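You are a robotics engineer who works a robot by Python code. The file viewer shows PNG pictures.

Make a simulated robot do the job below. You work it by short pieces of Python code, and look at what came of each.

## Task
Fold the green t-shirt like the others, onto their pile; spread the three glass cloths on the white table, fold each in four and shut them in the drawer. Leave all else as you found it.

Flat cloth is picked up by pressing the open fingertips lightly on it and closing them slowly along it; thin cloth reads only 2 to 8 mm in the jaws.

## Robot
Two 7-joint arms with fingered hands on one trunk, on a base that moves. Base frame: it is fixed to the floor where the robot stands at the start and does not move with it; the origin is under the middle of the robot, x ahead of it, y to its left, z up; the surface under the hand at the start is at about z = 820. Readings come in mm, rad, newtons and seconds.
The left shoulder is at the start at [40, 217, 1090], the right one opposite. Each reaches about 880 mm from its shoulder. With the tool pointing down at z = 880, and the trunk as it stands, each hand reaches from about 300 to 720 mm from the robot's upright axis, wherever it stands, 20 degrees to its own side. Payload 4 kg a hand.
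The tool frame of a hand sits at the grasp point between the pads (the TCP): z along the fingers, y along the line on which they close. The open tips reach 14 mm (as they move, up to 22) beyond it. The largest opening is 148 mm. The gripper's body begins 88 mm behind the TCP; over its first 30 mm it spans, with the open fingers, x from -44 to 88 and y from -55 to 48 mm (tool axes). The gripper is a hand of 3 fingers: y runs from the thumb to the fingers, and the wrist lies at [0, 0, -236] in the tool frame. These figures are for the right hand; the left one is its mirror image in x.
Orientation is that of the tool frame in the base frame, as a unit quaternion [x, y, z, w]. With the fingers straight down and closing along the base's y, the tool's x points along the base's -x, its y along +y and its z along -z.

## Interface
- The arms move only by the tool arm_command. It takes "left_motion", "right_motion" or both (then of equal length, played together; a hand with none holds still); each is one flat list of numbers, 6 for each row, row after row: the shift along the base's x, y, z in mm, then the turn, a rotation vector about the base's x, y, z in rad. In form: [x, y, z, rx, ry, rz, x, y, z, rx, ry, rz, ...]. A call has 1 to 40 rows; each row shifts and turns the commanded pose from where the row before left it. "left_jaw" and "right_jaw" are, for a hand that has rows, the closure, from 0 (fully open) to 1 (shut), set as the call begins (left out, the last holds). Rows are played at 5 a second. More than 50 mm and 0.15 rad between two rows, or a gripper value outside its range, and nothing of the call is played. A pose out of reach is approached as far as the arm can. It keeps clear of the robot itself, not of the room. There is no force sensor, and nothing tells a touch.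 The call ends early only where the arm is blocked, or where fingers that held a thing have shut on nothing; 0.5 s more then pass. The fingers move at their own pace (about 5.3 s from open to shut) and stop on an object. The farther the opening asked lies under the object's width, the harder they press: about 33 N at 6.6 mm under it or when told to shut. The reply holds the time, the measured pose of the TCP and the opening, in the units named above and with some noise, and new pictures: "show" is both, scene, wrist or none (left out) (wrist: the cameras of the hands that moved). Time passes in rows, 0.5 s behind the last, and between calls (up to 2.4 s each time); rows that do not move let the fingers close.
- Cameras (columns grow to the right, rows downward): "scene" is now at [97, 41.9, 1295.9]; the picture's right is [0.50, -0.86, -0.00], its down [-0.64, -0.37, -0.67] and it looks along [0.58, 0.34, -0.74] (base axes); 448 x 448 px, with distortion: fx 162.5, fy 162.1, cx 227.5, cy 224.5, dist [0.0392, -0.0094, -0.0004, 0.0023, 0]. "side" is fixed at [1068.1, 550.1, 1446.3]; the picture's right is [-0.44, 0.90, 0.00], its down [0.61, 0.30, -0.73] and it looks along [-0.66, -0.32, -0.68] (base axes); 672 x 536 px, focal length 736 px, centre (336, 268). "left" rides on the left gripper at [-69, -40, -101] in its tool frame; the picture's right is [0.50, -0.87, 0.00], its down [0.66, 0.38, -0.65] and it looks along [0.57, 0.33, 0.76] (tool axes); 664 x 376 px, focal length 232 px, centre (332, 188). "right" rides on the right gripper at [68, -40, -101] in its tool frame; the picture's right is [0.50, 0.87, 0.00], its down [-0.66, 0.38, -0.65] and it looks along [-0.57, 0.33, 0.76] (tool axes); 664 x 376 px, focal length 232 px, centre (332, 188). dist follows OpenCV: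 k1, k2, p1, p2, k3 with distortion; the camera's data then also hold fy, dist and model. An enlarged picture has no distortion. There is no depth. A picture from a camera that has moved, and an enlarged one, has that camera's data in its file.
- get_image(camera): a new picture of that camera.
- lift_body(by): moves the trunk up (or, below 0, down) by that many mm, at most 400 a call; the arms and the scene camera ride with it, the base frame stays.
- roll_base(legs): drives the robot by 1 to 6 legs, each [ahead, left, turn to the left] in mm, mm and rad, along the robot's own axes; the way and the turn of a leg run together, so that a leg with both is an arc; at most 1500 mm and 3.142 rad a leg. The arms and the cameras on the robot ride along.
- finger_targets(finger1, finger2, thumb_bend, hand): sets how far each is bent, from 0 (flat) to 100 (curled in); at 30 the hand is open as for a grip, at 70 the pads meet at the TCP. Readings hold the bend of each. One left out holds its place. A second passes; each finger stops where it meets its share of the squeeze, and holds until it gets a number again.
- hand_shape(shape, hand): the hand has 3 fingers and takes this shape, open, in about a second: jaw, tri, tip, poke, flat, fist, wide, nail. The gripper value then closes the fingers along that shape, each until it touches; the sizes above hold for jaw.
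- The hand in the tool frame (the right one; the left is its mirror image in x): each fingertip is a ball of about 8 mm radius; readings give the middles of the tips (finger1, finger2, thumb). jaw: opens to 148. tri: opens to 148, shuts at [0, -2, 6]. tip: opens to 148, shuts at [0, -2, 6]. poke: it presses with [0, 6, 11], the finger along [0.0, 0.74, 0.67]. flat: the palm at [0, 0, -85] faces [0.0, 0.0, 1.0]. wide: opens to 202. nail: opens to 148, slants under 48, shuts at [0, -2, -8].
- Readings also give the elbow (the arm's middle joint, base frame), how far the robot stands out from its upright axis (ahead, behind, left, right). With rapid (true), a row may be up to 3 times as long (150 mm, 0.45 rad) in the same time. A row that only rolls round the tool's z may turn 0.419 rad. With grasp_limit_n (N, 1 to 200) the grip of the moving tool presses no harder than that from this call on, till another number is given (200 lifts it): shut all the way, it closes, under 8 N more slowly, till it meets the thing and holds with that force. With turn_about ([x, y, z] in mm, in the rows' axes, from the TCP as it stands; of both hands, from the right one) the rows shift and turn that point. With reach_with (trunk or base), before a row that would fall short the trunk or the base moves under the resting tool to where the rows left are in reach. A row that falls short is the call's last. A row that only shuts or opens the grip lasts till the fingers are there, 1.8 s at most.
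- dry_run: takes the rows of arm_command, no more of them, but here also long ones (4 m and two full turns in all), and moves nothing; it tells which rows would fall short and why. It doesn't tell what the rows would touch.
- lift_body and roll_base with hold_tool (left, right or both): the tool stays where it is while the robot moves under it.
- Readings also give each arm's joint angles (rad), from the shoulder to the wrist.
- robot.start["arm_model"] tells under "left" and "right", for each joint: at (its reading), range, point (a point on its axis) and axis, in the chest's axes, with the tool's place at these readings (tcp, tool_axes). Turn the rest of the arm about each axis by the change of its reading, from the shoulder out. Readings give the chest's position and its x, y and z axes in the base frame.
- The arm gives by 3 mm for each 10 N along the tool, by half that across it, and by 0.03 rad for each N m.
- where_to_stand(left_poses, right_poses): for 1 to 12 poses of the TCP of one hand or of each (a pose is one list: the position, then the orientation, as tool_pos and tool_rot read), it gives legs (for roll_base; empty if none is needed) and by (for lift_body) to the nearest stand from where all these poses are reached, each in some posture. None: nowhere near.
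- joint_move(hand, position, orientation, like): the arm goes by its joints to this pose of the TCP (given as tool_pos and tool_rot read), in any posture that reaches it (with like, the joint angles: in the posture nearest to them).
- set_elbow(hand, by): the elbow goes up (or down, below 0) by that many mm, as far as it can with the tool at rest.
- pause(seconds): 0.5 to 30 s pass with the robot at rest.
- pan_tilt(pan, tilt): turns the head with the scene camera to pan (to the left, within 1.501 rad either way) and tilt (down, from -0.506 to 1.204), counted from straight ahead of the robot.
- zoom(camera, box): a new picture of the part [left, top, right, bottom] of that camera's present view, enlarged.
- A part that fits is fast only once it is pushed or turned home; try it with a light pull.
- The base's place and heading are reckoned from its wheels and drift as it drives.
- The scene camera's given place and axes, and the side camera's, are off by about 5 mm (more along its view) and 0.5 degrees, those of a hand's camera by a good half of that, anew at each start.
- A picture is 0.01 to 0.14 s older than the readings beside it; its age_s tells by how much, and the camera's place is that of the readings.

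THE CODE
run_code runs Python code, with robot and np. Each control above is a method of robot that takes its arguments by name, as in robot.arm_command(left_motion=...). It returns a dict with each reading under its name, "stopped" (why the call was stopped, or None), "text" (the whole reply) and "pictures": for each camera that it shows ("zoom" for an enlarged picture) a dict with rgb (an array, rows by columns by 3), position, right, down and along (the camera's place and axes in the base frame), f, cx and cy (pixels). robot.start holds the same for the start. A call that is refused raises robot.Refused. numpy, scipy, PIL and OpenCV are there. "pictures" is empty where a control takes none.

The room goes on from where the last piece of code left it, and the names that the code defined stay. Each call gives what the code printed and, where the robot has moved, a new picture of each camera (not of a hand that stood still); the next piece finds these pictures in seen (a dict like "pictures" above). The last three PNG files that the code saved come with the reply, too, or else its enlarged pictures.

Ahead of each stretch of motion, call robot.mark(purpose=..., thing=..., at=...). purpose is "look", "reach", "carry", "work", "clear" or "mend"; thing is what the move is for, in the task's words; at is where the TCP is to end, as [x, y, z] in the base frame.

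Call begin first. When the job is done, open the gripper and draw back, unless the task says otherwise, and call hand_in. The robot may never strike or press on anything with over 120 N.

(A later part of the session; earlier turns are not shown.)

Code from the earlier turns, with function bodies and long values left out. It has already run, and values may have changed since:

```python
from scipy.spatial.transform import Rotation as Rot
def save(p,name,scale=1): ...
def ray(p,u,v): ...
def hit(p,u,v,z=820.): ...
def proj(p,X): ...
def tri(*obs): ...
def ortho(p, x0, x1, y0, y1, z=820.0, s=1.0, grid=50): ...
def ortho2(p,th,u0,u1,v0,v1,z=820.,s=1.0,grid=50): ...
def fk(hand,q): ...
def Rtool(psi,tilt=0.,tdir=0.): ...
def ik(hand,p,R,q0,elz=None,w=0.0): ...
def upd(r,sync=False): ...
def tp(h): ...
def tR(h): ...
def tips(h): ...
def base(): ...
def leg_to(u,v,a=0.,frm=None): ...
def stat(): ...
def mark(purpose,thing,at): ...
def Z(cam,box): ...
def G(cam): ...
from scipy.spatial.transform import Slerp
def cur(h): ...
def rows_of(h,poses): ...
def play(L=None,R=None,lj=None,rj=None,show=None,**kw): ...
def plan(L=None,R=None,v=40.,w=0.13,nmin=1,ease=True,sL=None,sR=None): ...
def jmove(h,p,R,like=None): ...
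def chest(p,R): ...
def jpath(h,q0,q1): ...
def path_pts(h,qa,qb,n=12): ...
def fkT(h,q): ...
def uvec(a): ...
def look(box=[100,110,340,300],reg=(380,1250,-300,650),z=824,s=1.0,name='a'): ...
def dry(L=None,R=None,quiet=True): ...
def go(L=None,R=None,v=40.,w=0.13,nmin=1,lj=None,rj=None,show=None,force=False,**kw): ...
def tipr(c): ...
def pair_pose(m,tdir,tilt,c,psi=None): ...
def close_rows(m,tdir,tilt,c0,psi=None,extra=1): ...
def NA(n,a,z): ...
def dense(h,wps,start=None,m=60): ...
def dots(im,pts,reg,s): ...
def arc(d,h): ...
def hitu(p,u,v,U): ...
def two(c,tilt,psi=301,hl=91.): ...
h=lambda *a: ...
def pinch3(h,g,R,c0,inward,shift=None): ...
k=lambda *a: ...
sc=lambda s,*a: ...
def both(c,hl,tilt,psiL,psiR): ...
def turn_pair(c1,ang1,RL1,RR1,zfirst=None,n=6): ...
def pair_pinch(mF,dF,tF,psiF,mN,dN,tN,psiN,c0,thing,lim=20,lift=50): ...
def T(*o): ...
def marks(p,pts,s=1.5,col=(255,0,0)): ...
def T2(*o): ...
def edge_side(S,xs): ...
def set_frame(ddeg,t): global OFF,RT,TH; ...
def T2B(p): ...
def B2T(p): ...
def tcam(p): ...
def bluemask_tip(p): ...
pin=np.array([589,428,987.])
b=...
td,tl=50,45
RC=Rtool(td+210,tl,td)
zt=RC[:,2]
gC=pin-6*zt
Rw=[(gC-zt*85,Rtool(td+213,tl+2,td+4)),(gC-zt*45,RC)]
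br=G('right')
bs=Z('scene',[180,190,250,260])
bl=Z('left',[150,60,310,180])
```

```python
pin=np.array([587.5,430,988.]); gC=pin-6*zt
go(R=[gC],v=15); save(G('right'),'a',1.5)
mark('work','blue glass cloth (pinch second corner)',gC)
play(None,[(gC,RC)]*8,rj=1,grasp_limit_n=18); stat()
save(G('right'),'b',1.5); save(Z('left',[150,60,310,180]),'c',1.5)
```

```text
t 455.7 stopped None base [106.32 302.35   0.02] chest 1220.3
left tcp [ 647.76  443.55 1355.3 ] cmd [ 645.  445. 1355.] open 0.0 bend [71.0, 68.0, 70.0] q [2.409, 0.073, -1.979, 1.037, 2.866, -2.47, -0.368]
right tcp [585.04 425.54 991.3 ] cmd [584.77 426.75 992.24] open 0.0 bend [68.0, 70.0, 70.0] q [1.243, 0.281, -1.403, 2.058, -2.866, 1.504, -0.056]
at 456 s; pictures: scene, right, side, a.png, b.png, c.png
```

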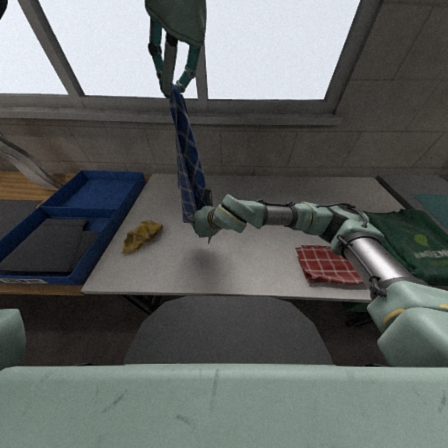

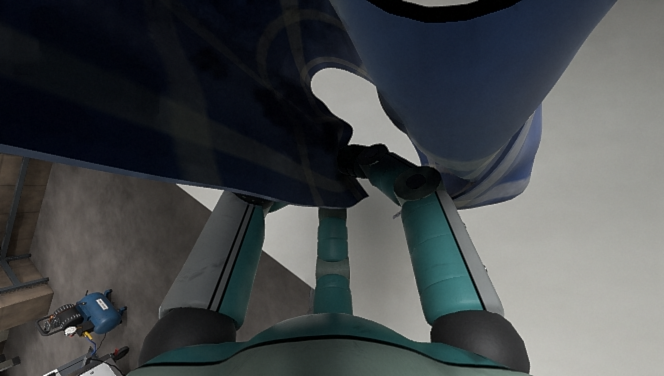

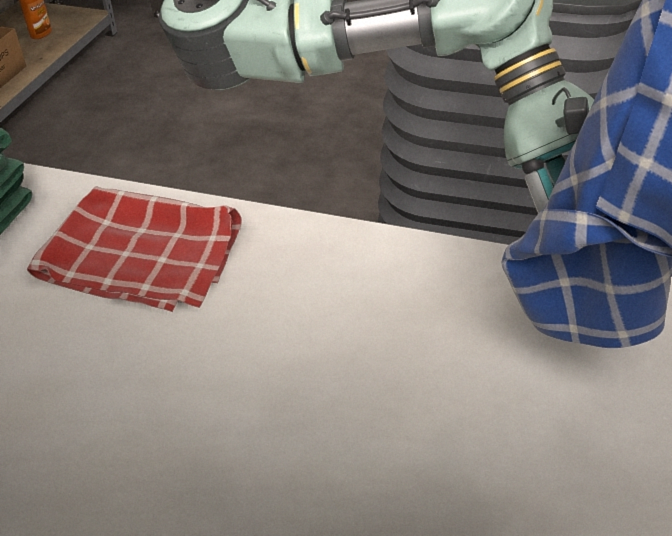

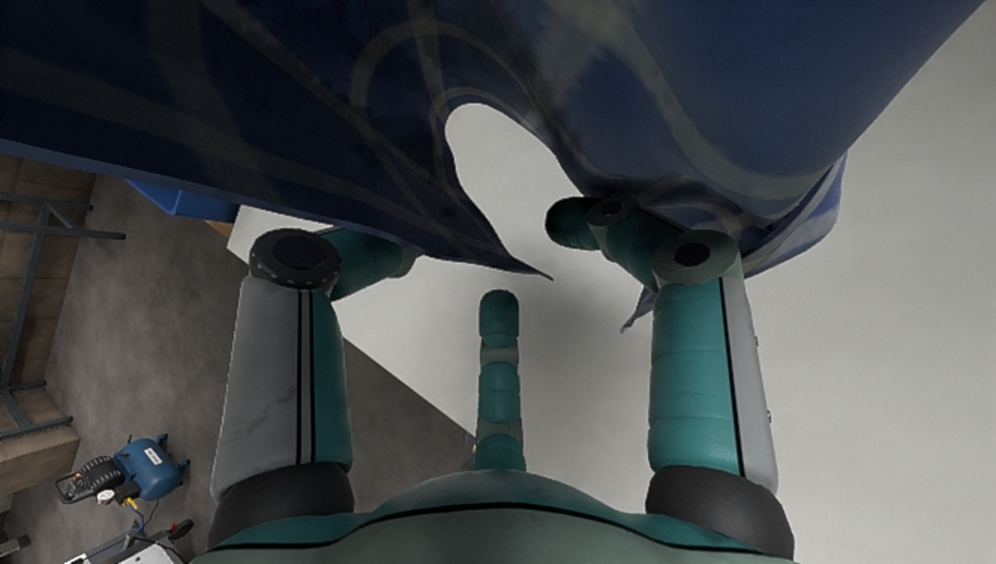

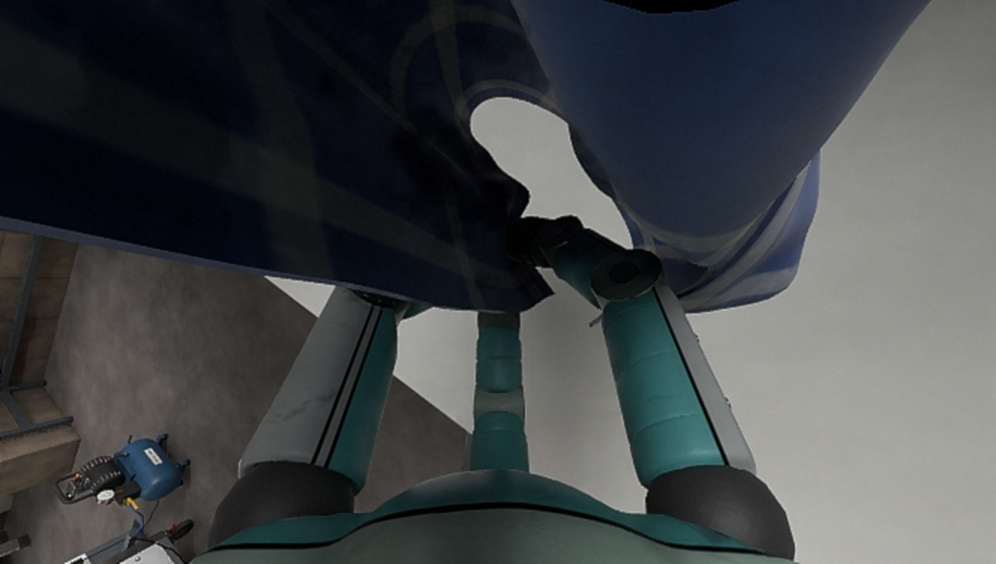

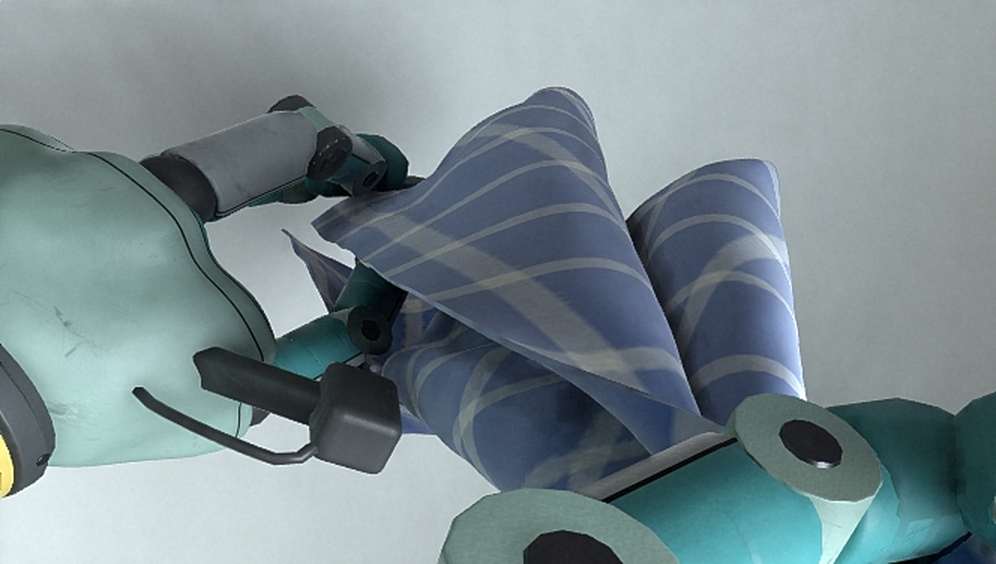

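```python
def level_path(c1,RL1,RR1,sep1,n=6,slack=10):
    pL,RL0=cur('left'); pR,RR0=cur('right'); c0=(pL+pR)/2; d0=(pL-pR); s0=np.linalg.norm(d0); d0/=s0; d1=np.array([0,1.,0])
    rv=Rot.align_vectors([d1],[d0])[0].as_rotvec()
    sl=Slerp([0,1],Rot.from_matrix([RL0,RL1])); sr=Slerp([0,1],Rot.from_matrix([RR0,RR1]))
    Lw=[];Rw=[]
    for s in np.linspace(0,1,n+1)[1:]:
        c=c0+(np.array(c1,float)-c0)*s; d=Rot.from_rotvec(rv*s).apply(d0); sep=s0+(sep1-s0)*s-slack*np.sin(np.pi*s)
        Lw.append((c+d*sep/2,sl(s).as_matrix())); Rw.append((c-d*sep/2,sr(s).as_matrix()))
    return Lw,Rw,s0
for RR1 in (Rtool(300,22,-10),Rtool(300,20,20),Rtool(285,20,30)):
    Lw,Rw,s0=level_path([700,290,1200],Rtool(295,25,0),RR1,358)
    a,b=plan(L=Lw,R=Rw,v=26,w=0.1); ok=dry(a,b); print(s0,len(a),ok)
    if ok: break
```

```text
368.17559902161315 17 True
at 459 s; pictures: scene, side
```

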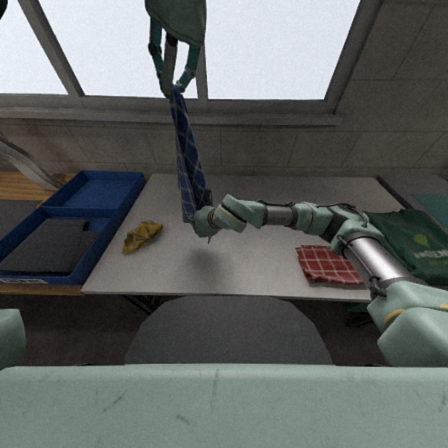

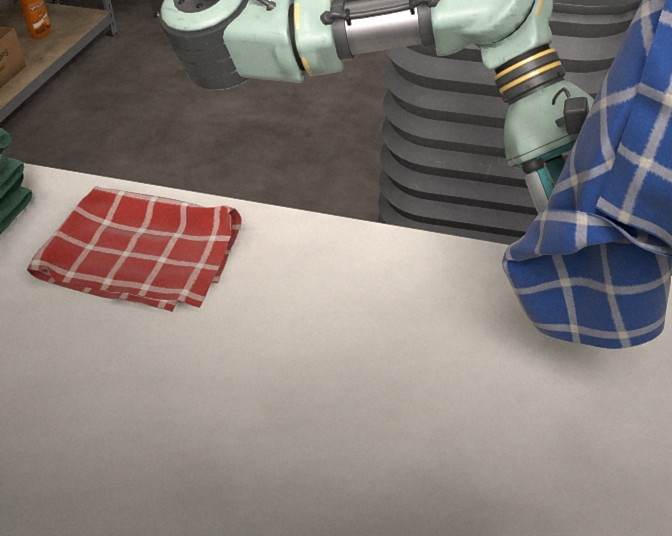

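```python
mark('work','blue glass cloth (open out)',Lw[-1][0])
play(a,b); stat()
save(Z('scene',[130,110,330,290]),'a',2); save(G('side'),'b',1.3); save(np.vstack([G('left')['rgb'],G('right')['rgb']]),'c',1.3)
```

```text
t 462.5 stopped None base [106.32 302.35   0.02] chest 1220.3
left tcp [ 702.63  467.27 1200.9 ] cmd [ 700.  469. 1200.] open 0.0 bend [71.0, 67.0, 70.0] q [2.176, 0.503, -1.892, 1.597, 2.15, -1.58, 0.318]
right tcp [ 700.19  109.08 1199.7 ] cmd [ 700.  111. 1200.] open 0.0 bend [68.0, 70.0, 70.0] q [2.082, 0.604, -1.733, 1.569, -2.1, 1.873, -1.726]
at 464 s; pictures: scene, right, left, side, a.png, b.png, c.png
```

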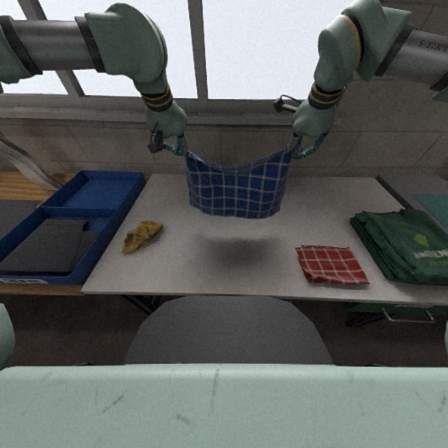

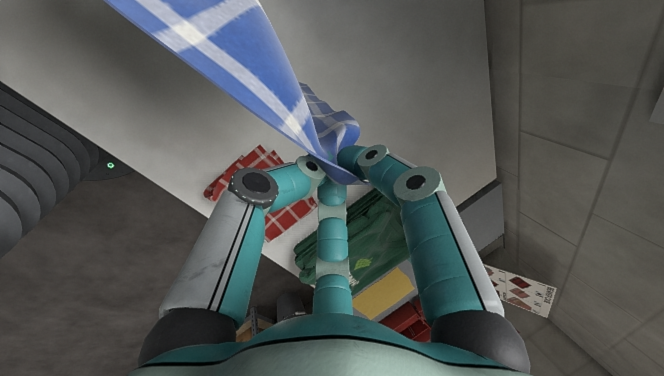

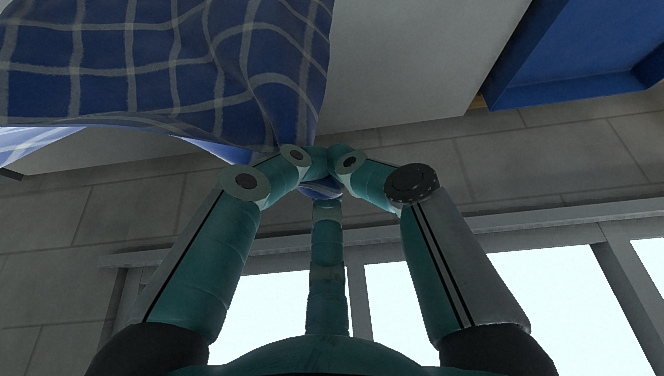

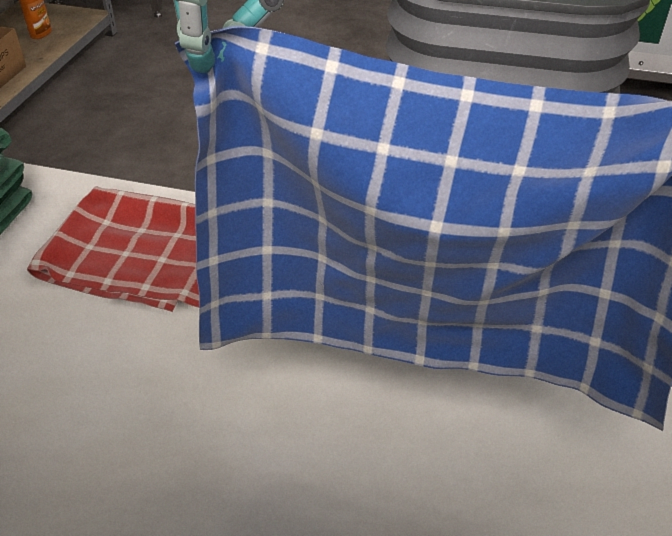

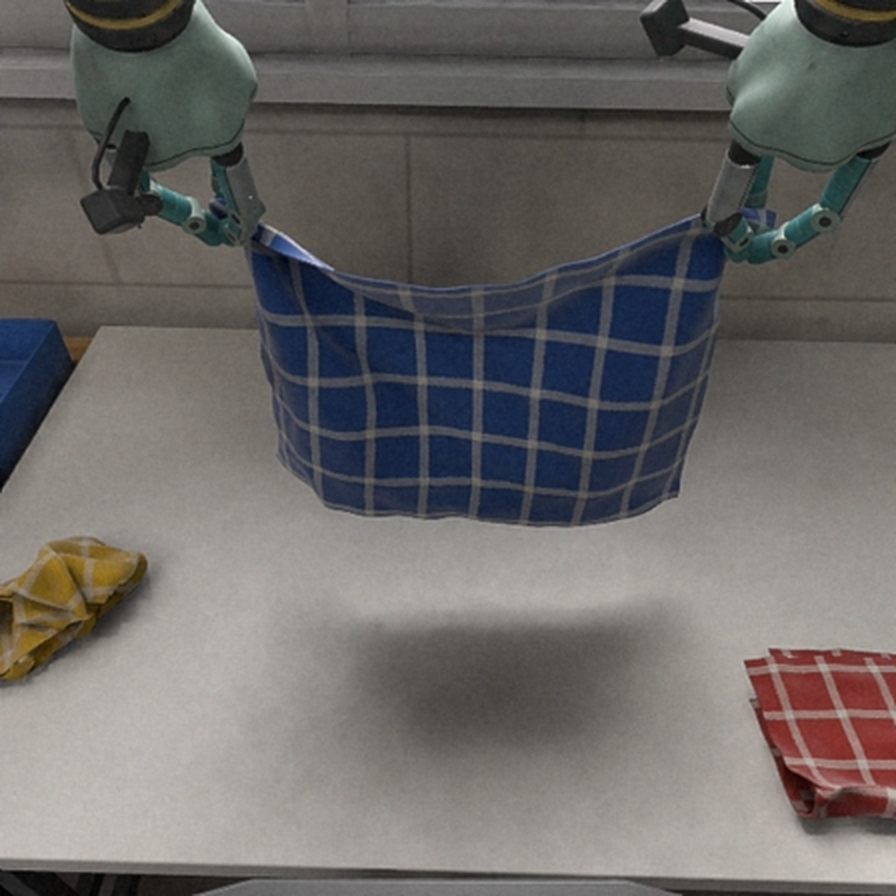

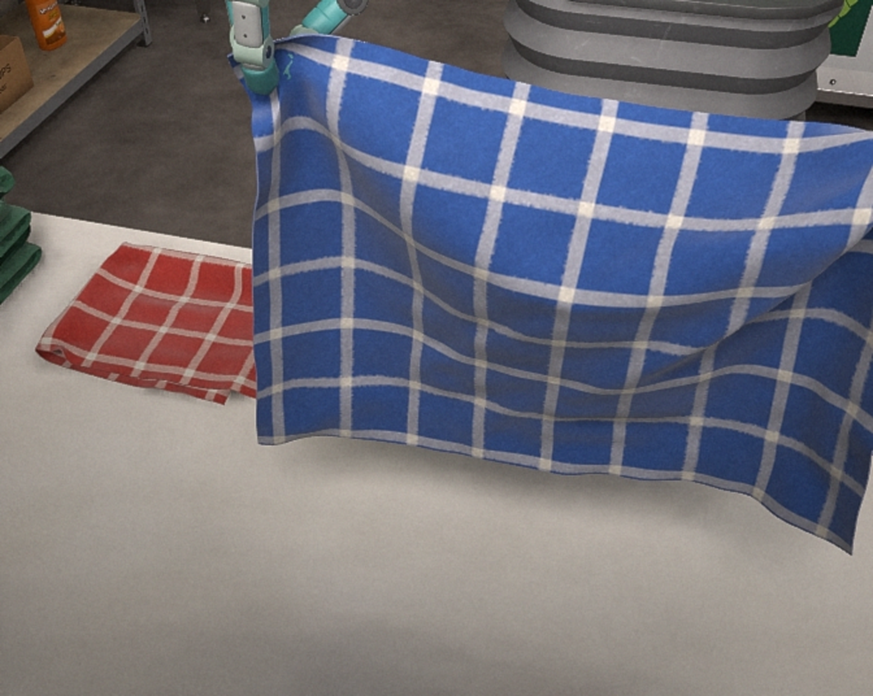

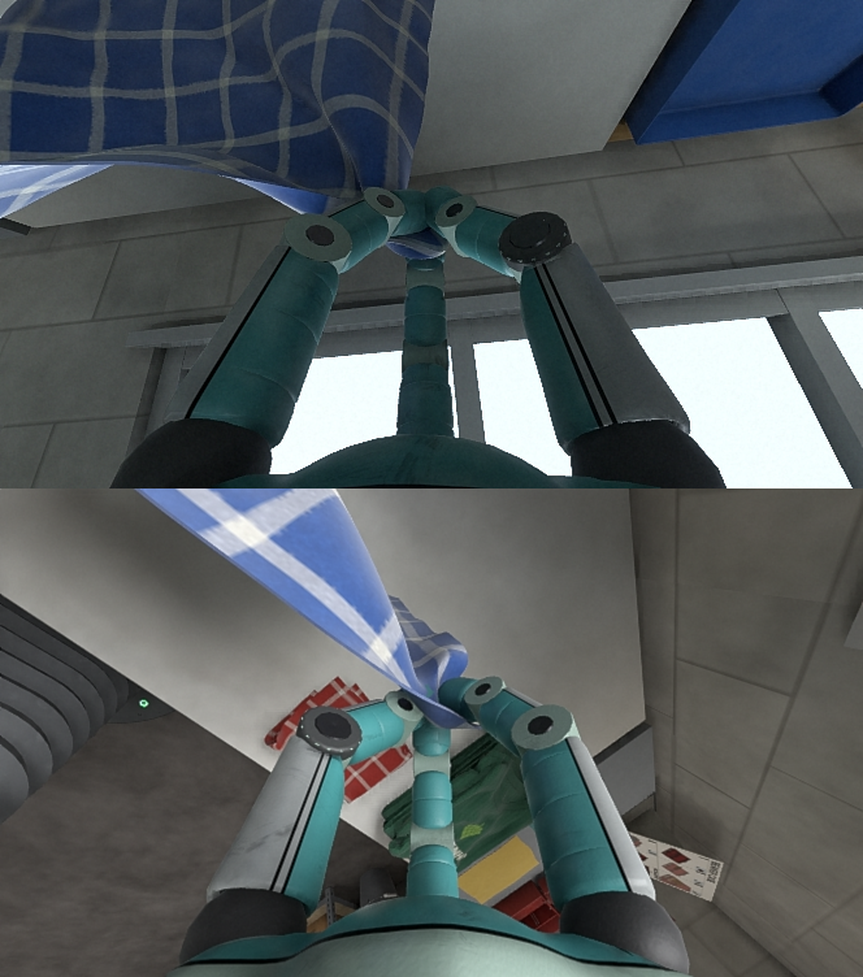

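```python
hl=184
wp=[([800,292,1175],30),([835,292,1125],32),([795,292,1085],30),([705,292,1000],27),([605,292,912],24),([535,292,864],22),([492,292,848],20)]
Lw=[both(c,hl,t,295,300)[0] for c,t in wp]; Rw=[both(c,hl,t,295,300)[1] for c,t in wp]
a,b=plan(L=Lw,R=Rw,v=26); print(len(a)); assert dry(a,b)
mark('work','blue glass cloth (spread on the white table)',Lw[-1][0])
play(a,b); stat()
p=look([120,170,330,320],(380,900,-20,640),823,1.5,'a'); save(G('side'),'b',1.3); save(np.vstack([G('left')['rgb'],G('right')['rgb']]),'c',1.3)
```

```text
25
dry: right hand would fall short: row 25 (row 25: joint 5 at its end (1 is at the shoulder); short by 5.0 mm and 0.0 rad; another posture of the arm reaches the last pose; with reach_with the robot looks for a place from which the rows are in reach)
left 
Traceback (most recent call last):
  File "code136", line 4, in <module>
    a,b=plan(L=Lw,R=Rw,v=26); print(len(a)); assert dry(a,b)
                                                    ~~~^^^^^
AssertionError
at 465 s; pictures: scene, side
```

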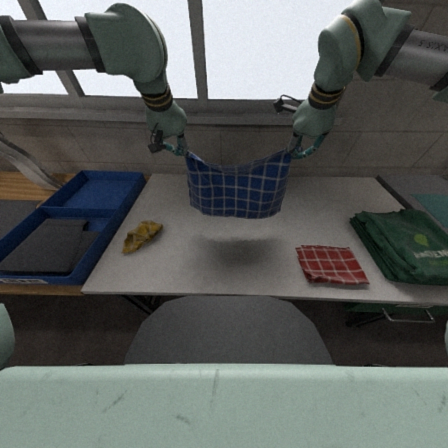

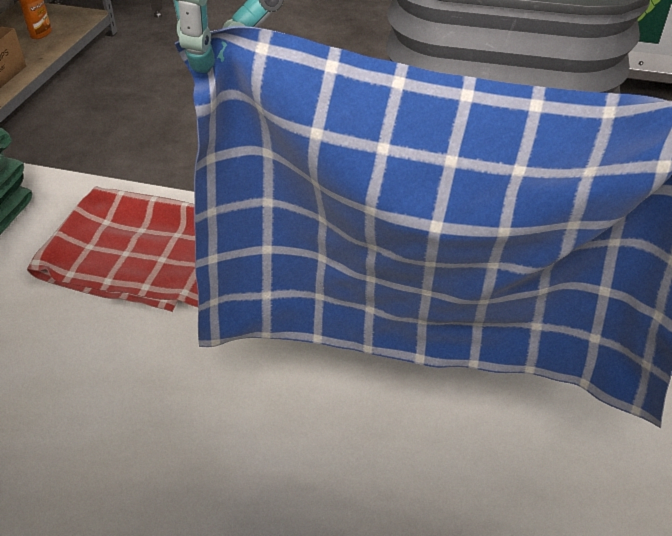

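```python
wp=[([800,292,1175],30),([835,292,1125],32),([795,292,1085],30),([705,292,1000],26),([605,292,912],21),([538,292,864],17),([497,292,848],14)]
Lw=[both(c,hl,t,295,300)[0] for c,t in wp]; Rw=[both(c,hl,t,295,300)[1] for c,t in wp]
a,b=plan(L=Lw,R=Rw,v=26); print(len(a)); assert dry(a,b)
mark('work','blue glass cloth (spread on the white table)',Lw[-1][0])
play(a,b); stat()
p=look([120,170,330,320],(380,900,-20,640),823,1.5,'a'); save(G('side'),'b',1.3); save(np.vstack([G('left')['rgb'],G('right')['rgb']]),'c',1.3)
```

```text
25
t 470.5 stopped None base [106.32 302.35   0.02] chest 1221.1
left tcp [498.57 474.67 848.8 ] cmd [497. 476. 848.] open 0.0 bend [71.0, 67.0, 70.0] q [1.564, 0.62, -2.15, 2.29, 1.29, -1.454, 1.077]
right tcp [497.17 105.96 847.9 ] cmd [497. 108. 848.] open 0.0 bend [68.0, 70.0, 70.0] q [1.365, 0.843, -1.895, 2.321, -2.737, 1.6, -0.925]
at 472 s; pictures: scene, right, left, side, a.png, b.png, c.png
```

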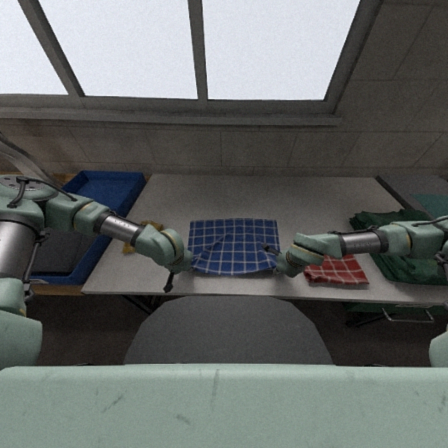

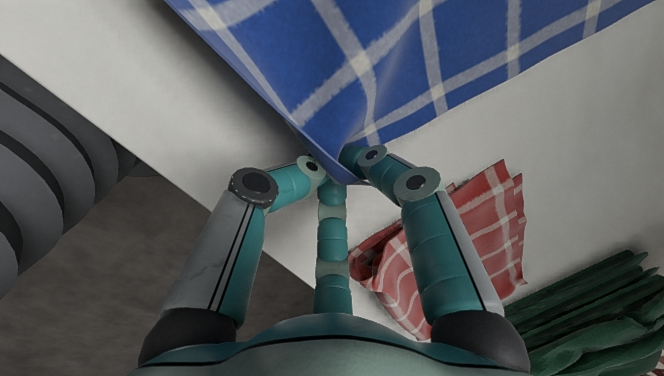

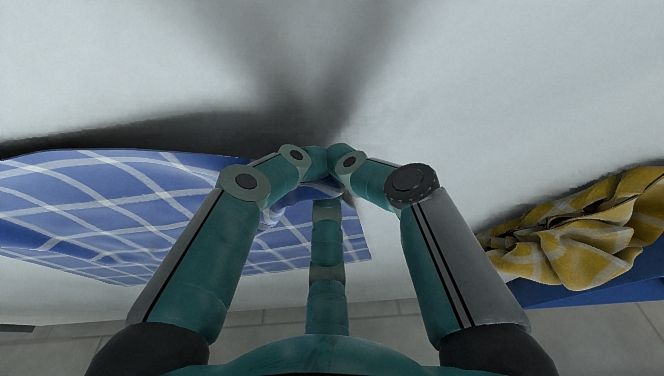

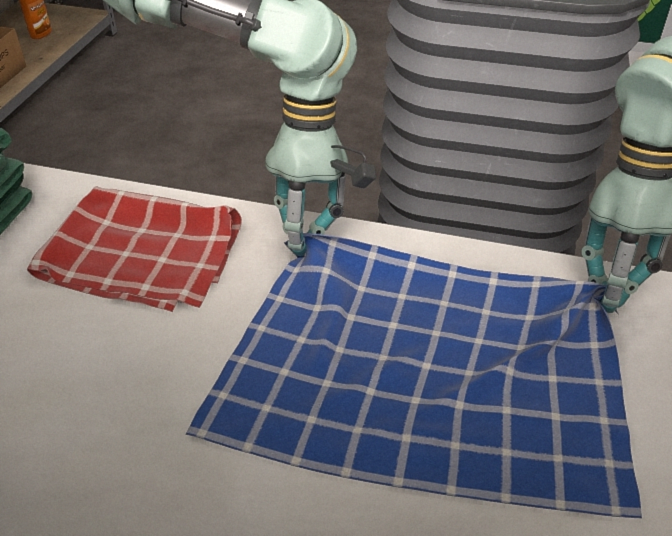

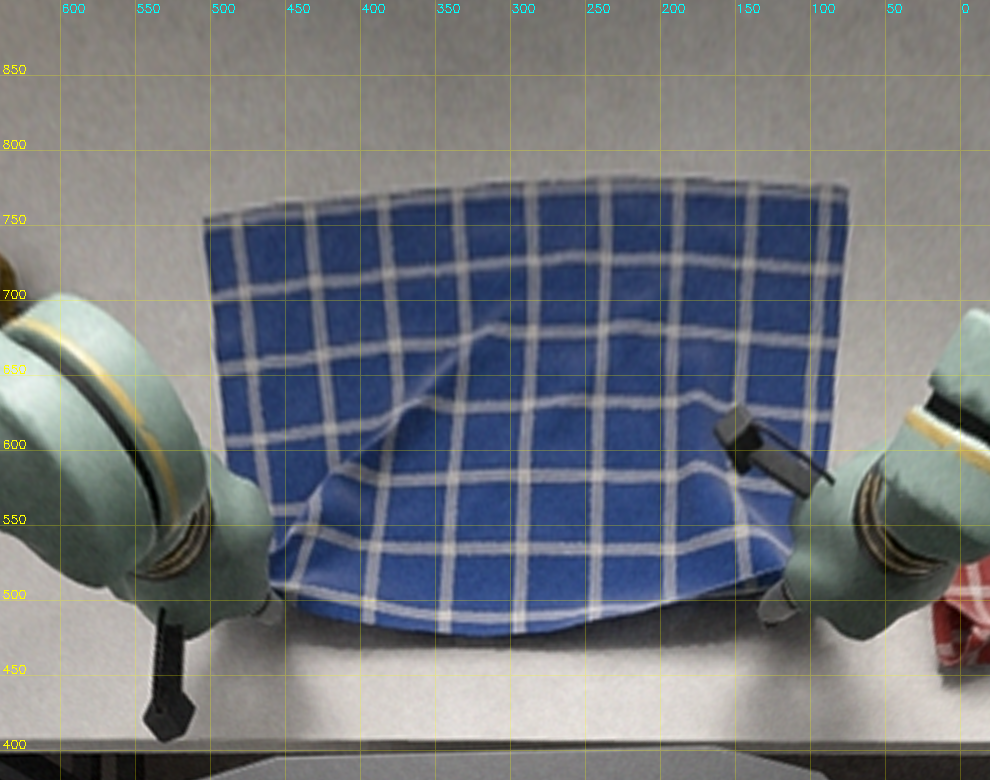

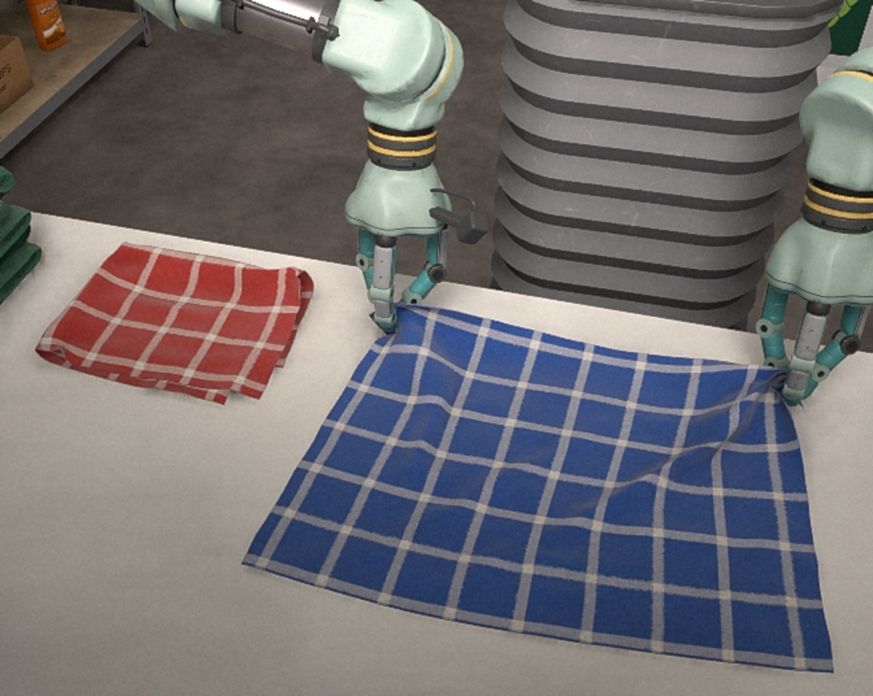

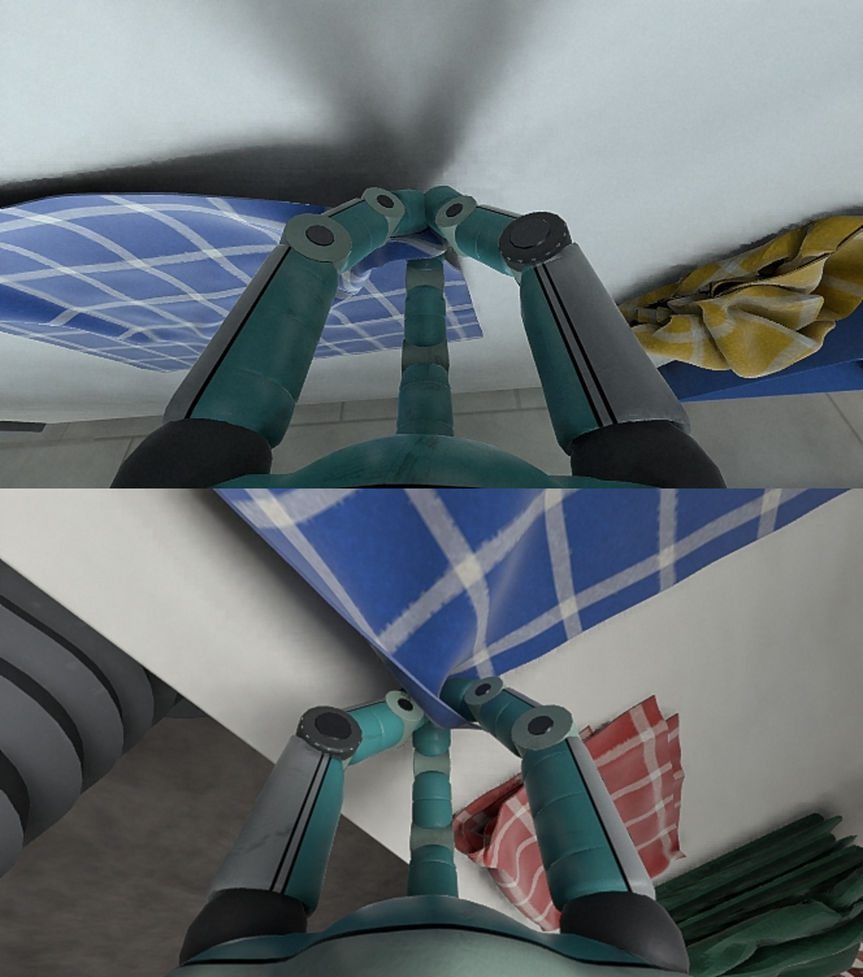

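```python
pL,RL=cur('left'); pR,RR=cur('right')
mark('work','blue glass cloth (pull flat)',pL+[-4,12,-5])
go(L=[pL+[-4,12,-5]],R=[(pR+[-4,-9,-5],Rtool(300,12,0))],v=5,nmin=3)
p=look([120,170,330,320],(380,900,-20,640),823,1.5,'b')
pL,RL=cur('left'); pR,RR=cur('right')
mark('clear','blue glass cloth',pL+[-25,25,90])
Lr=[(pL+[-1.2*i,1.2*i,0],RL) for i in range(1,8)]; Rr=[(pR+[-1.2*i,-1.2*i,0],Rtool(300,12-0.3*i,0)) for i in range(1,8)]
play(Lr,Rr,lj=0.74,rj=0.74)
go(L=[pL+[-24,26,8],pL+[-20,28,70]],R=[(pR+[-24,-22,10],Rtool(300,6,0)),pR+[-20,-22,70]],v=22); stat()
p=look([120,170,330,320],(380,900,-20,640),823,1.5,'a'); save(G('side'),'c',1.3)
```

```text
t 477.0 stopped None base [106.32 302.35   0.02] chest 1221.0
left tcp [474.4 514.4 912.9] cmd [473. 516. 913.] open 39.1 bend [60.0, 60.0, 60.0] q [1.761, 0.773, -2.178, 2.471, 1.414, -1.47, 1.031]
right tcp [472.38  74.79 912.9 ] cmd [473.  77. 913.] open 40.2 bend [60.0, 60.0, 59.0] q [1.532, 0.972, -1.826, 2.389, -2.407, 1.658, -1.105]
at 477 s; pictures: scene, right, left, side, b.png, a.png, c.png
```

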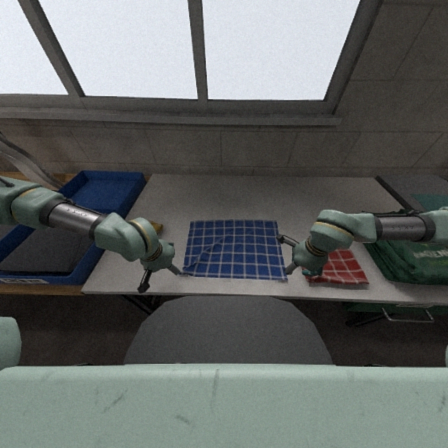

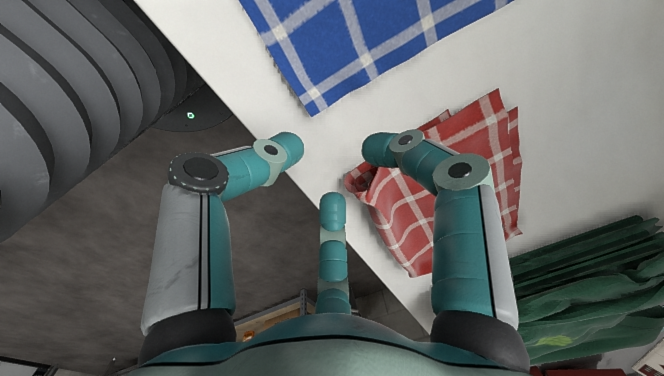

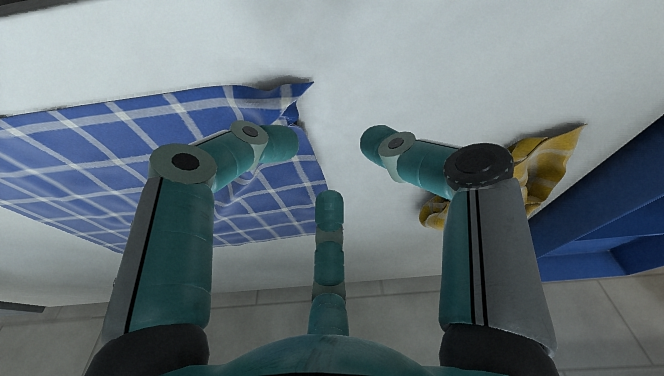

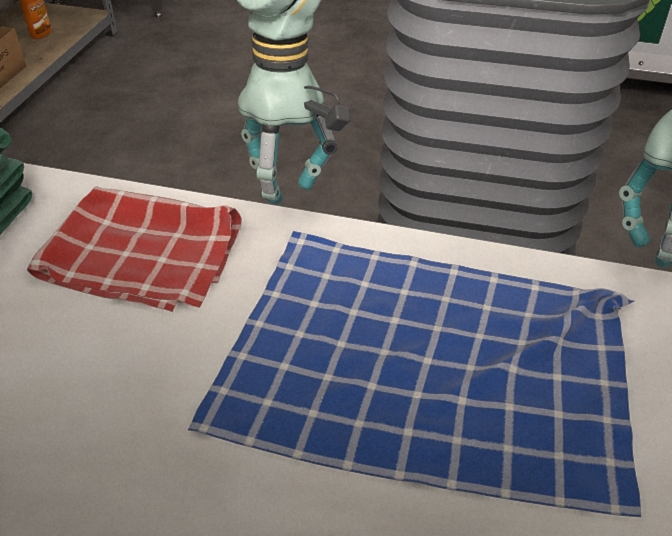

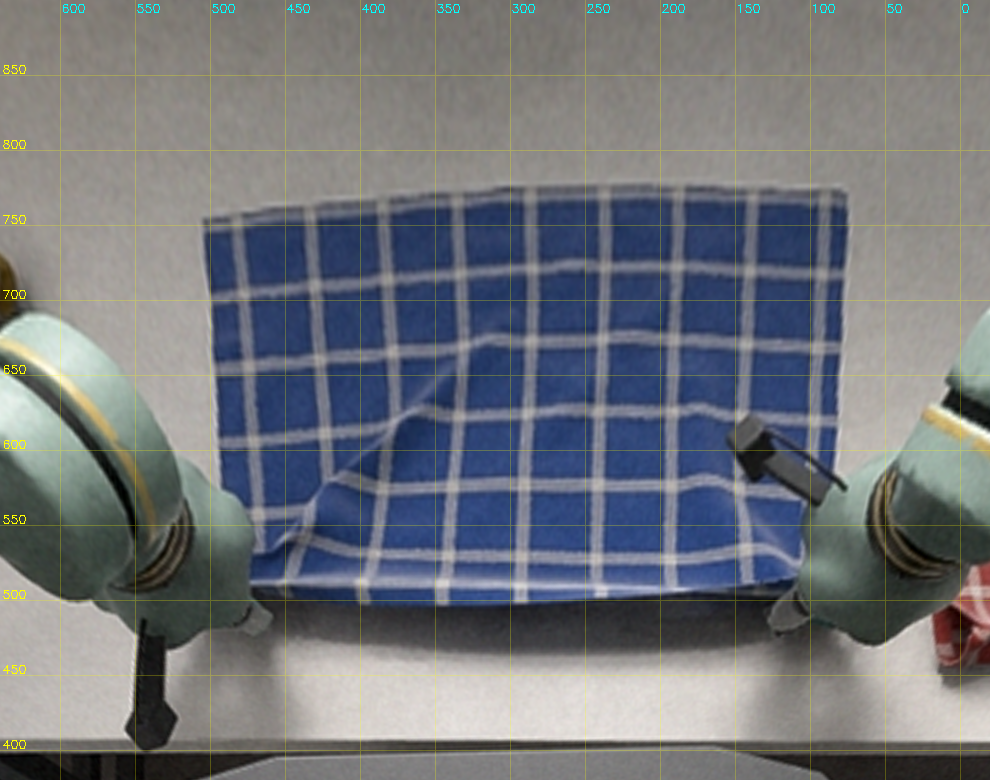

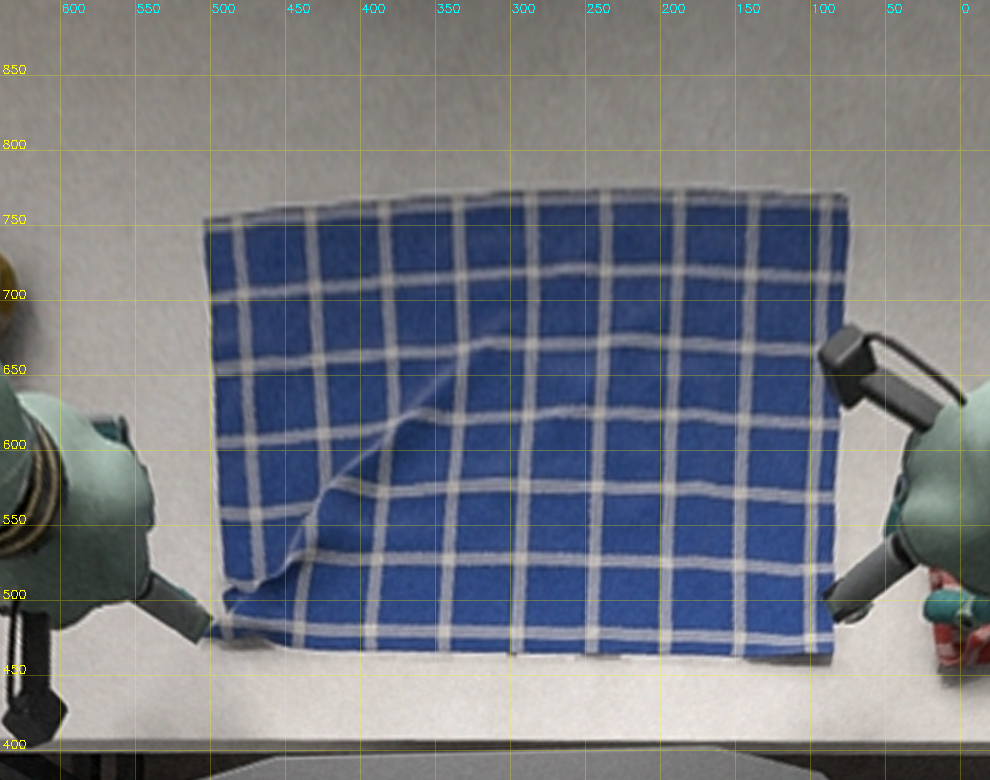

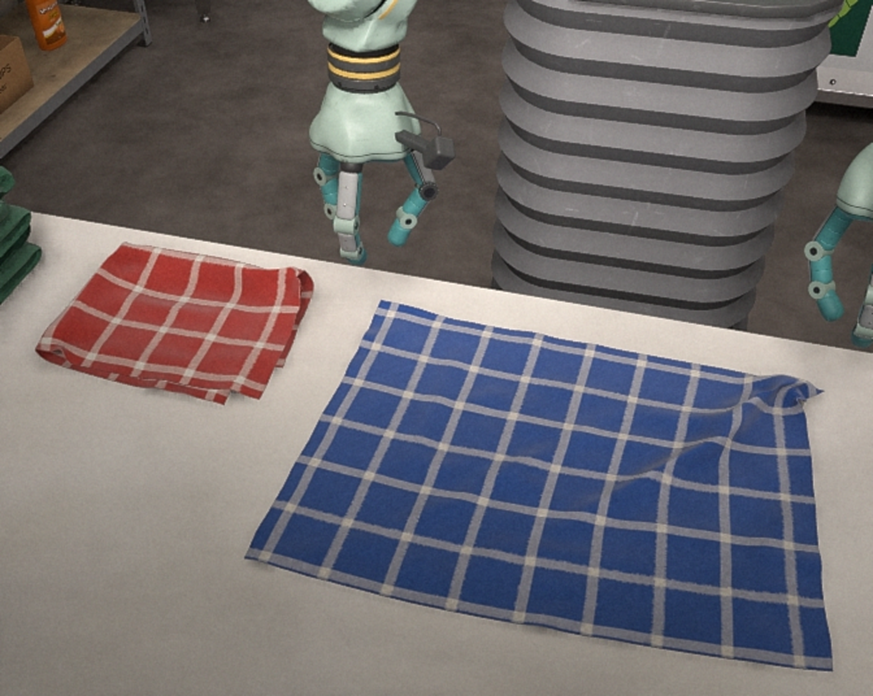

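```python
print({k:globals().get(k) for k in ('mF','mN','dF','dN','tF','tN','c0','psiF','psiN')})
g=np.array([470,447,834.3]); Rg=Rtool(240)
mark('work','blue glass cloth (smooth the ridge)',g+[-26,2,0])
Lw=[(g+[0,25,50],Rtool(262,6,0)),(g+[0,0,14],Rg)]
Rw=[([472,110,925],Rtool(262,6,0)),([470,150,930],Rtool(235,0,0))]
a,b=plan(L=Lw,R=Rw,v=25,w=0.14)
a+=[(g+[0,0,5],Rg),(g,Rg),(g,Rg)]+[(g+np.array([-26,2,0])*s,Rg) for s in (0.15,0.4,0.65,0.88,1,1)]+[(g+[-26,2,z],Rg) for z in (6,22,45)]
assert dry(a,b); play(a,b); stat()
p=look([120,170,330,320],(380,900,-20,640),823,1.5,'a'); save(G('side'),'c',1.3); save(G('left'),'b',1.3)
```

```text
{'mF': array([694. , 210. , 828.5]), 'mN': array([531. , 220. , 828.5]), 'dF': None, 'dN': None, 'tF': None, 'tN': None, 'c0': array([ 627.87,  208.28, 1164.27]), 'psiF': None, 'psiN': None}
t 482.0 stopped None base [106.32 302.35   0.02] chest 1221.0
left tcp [445.59 447.19 878.8 ] cmd [444.  449.  879.3] open 38.8 bend [60.0, 60.0, 60.0] q [1.696, 0.546, -2.162, 2.325, 1.599, -1.316, 0.028]
right tcp [469.91 147.74 929.5 ] cmd [470. 150. 930.] open 40.2 bend [60.0, 60.0, 59.0] q [1.374, 0.744, -1.536, 2.304, -2.381, 1.941, -0.012]
at 482 s; pictures: scene, right, left, side, a.png, c.png, b.png
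```

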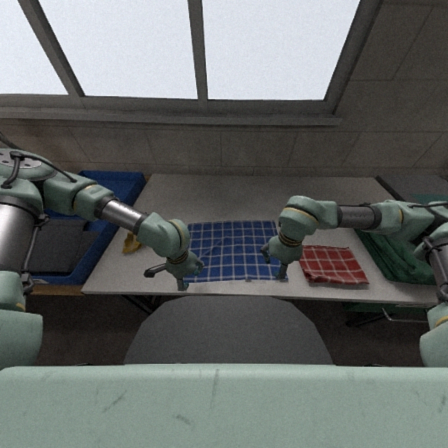

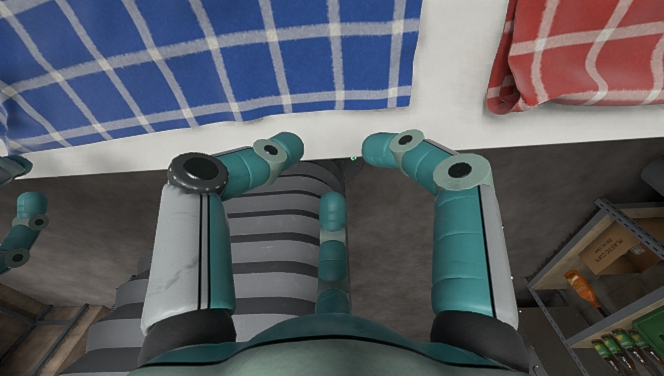

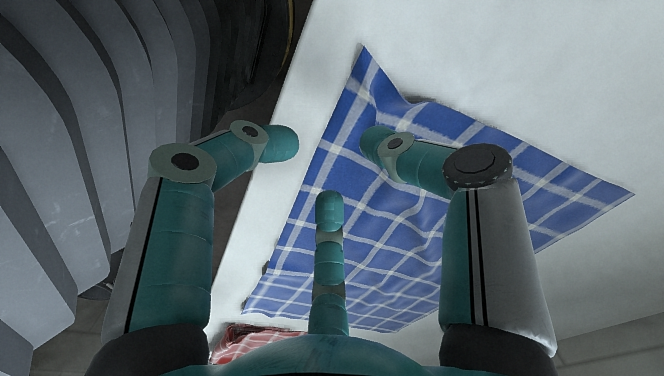

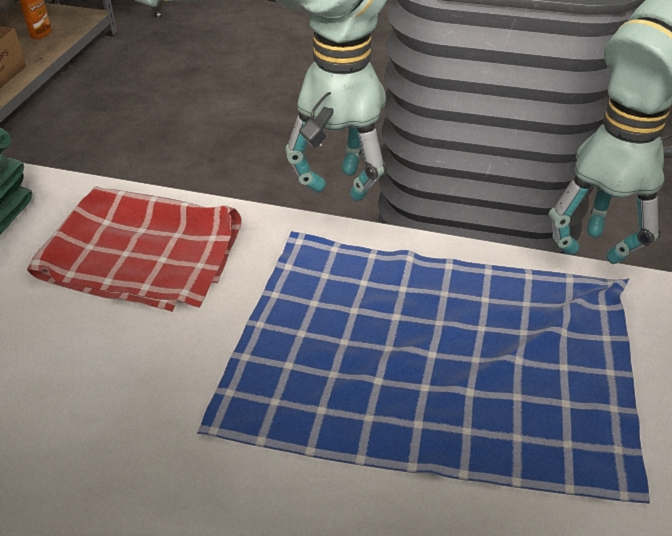

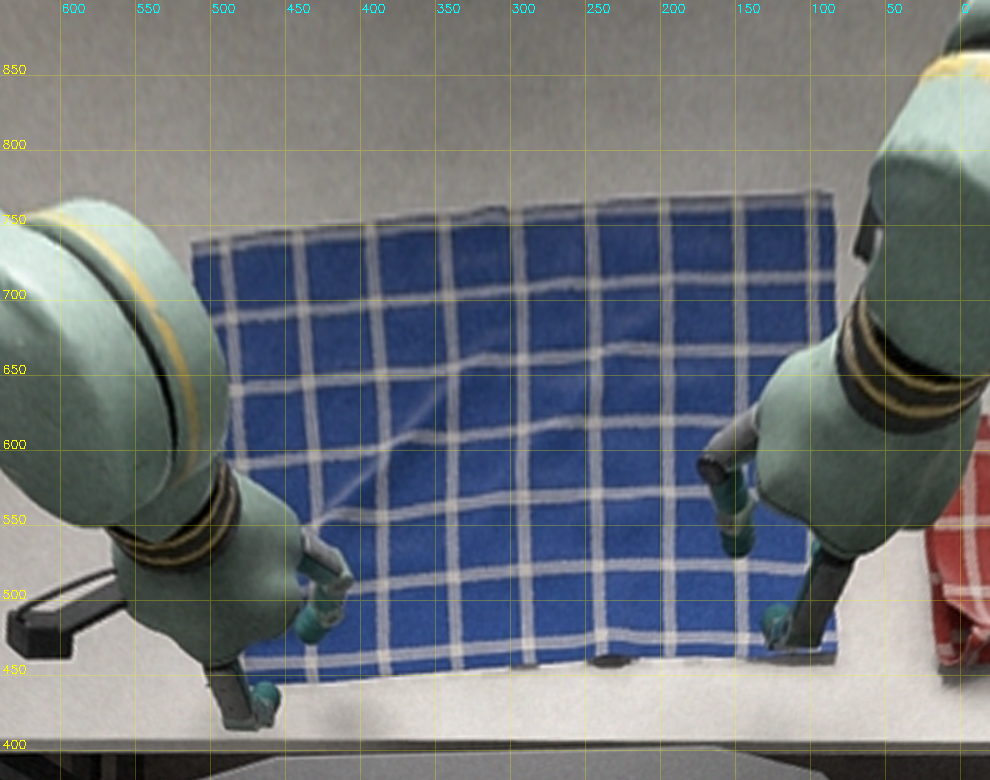

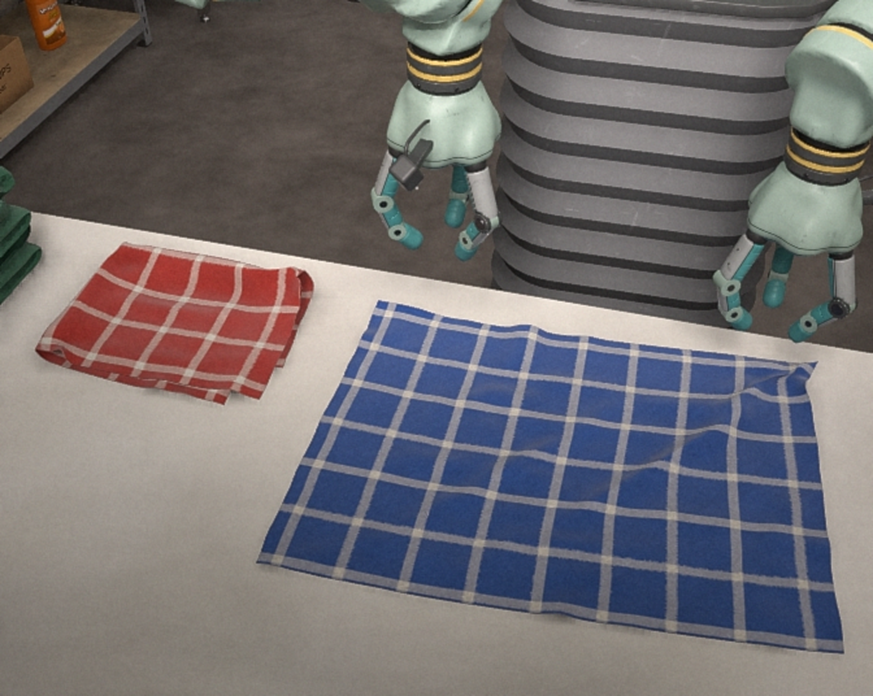

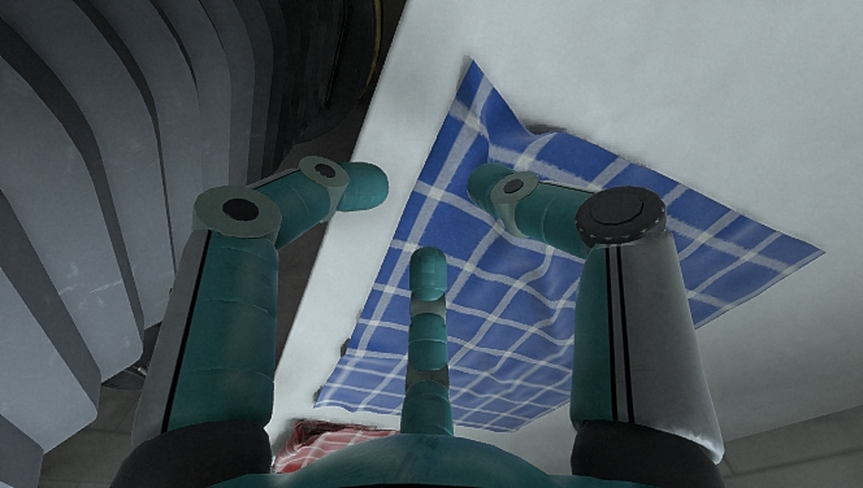

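```python
S=Z('side',[180,200,672,536]); save(S,'b',1.5)
for nm,(x,y) in dict(NR=(292,232),NL=(630,279),FL=(649,502),FR=(197,433)).items(): print(nm,hit(G('side') if nm=='NR' else Sfull,x,y,823).round(1)) if False else None
Sfull=G('side')
for nm,(x,y) in dict(NR=(292,232),NL=(630,279),FL=(649,502),FR=(197,433),Nmid=(451,260),Fmid=(412,471)).items(): print(nm,hit(Sfull,x,y,823).round(1))
```

```text
NR [454.9  82.  823. ]
NL [434.7 508.6 823. ]
FL [741.5 517.3 823. ]
FR [777.7  82.8 823. ]
Nmid [456.1 291.7 823. ]
Fmid [765.4 299.  823. ]
at 482 s; pictures: b.png
```

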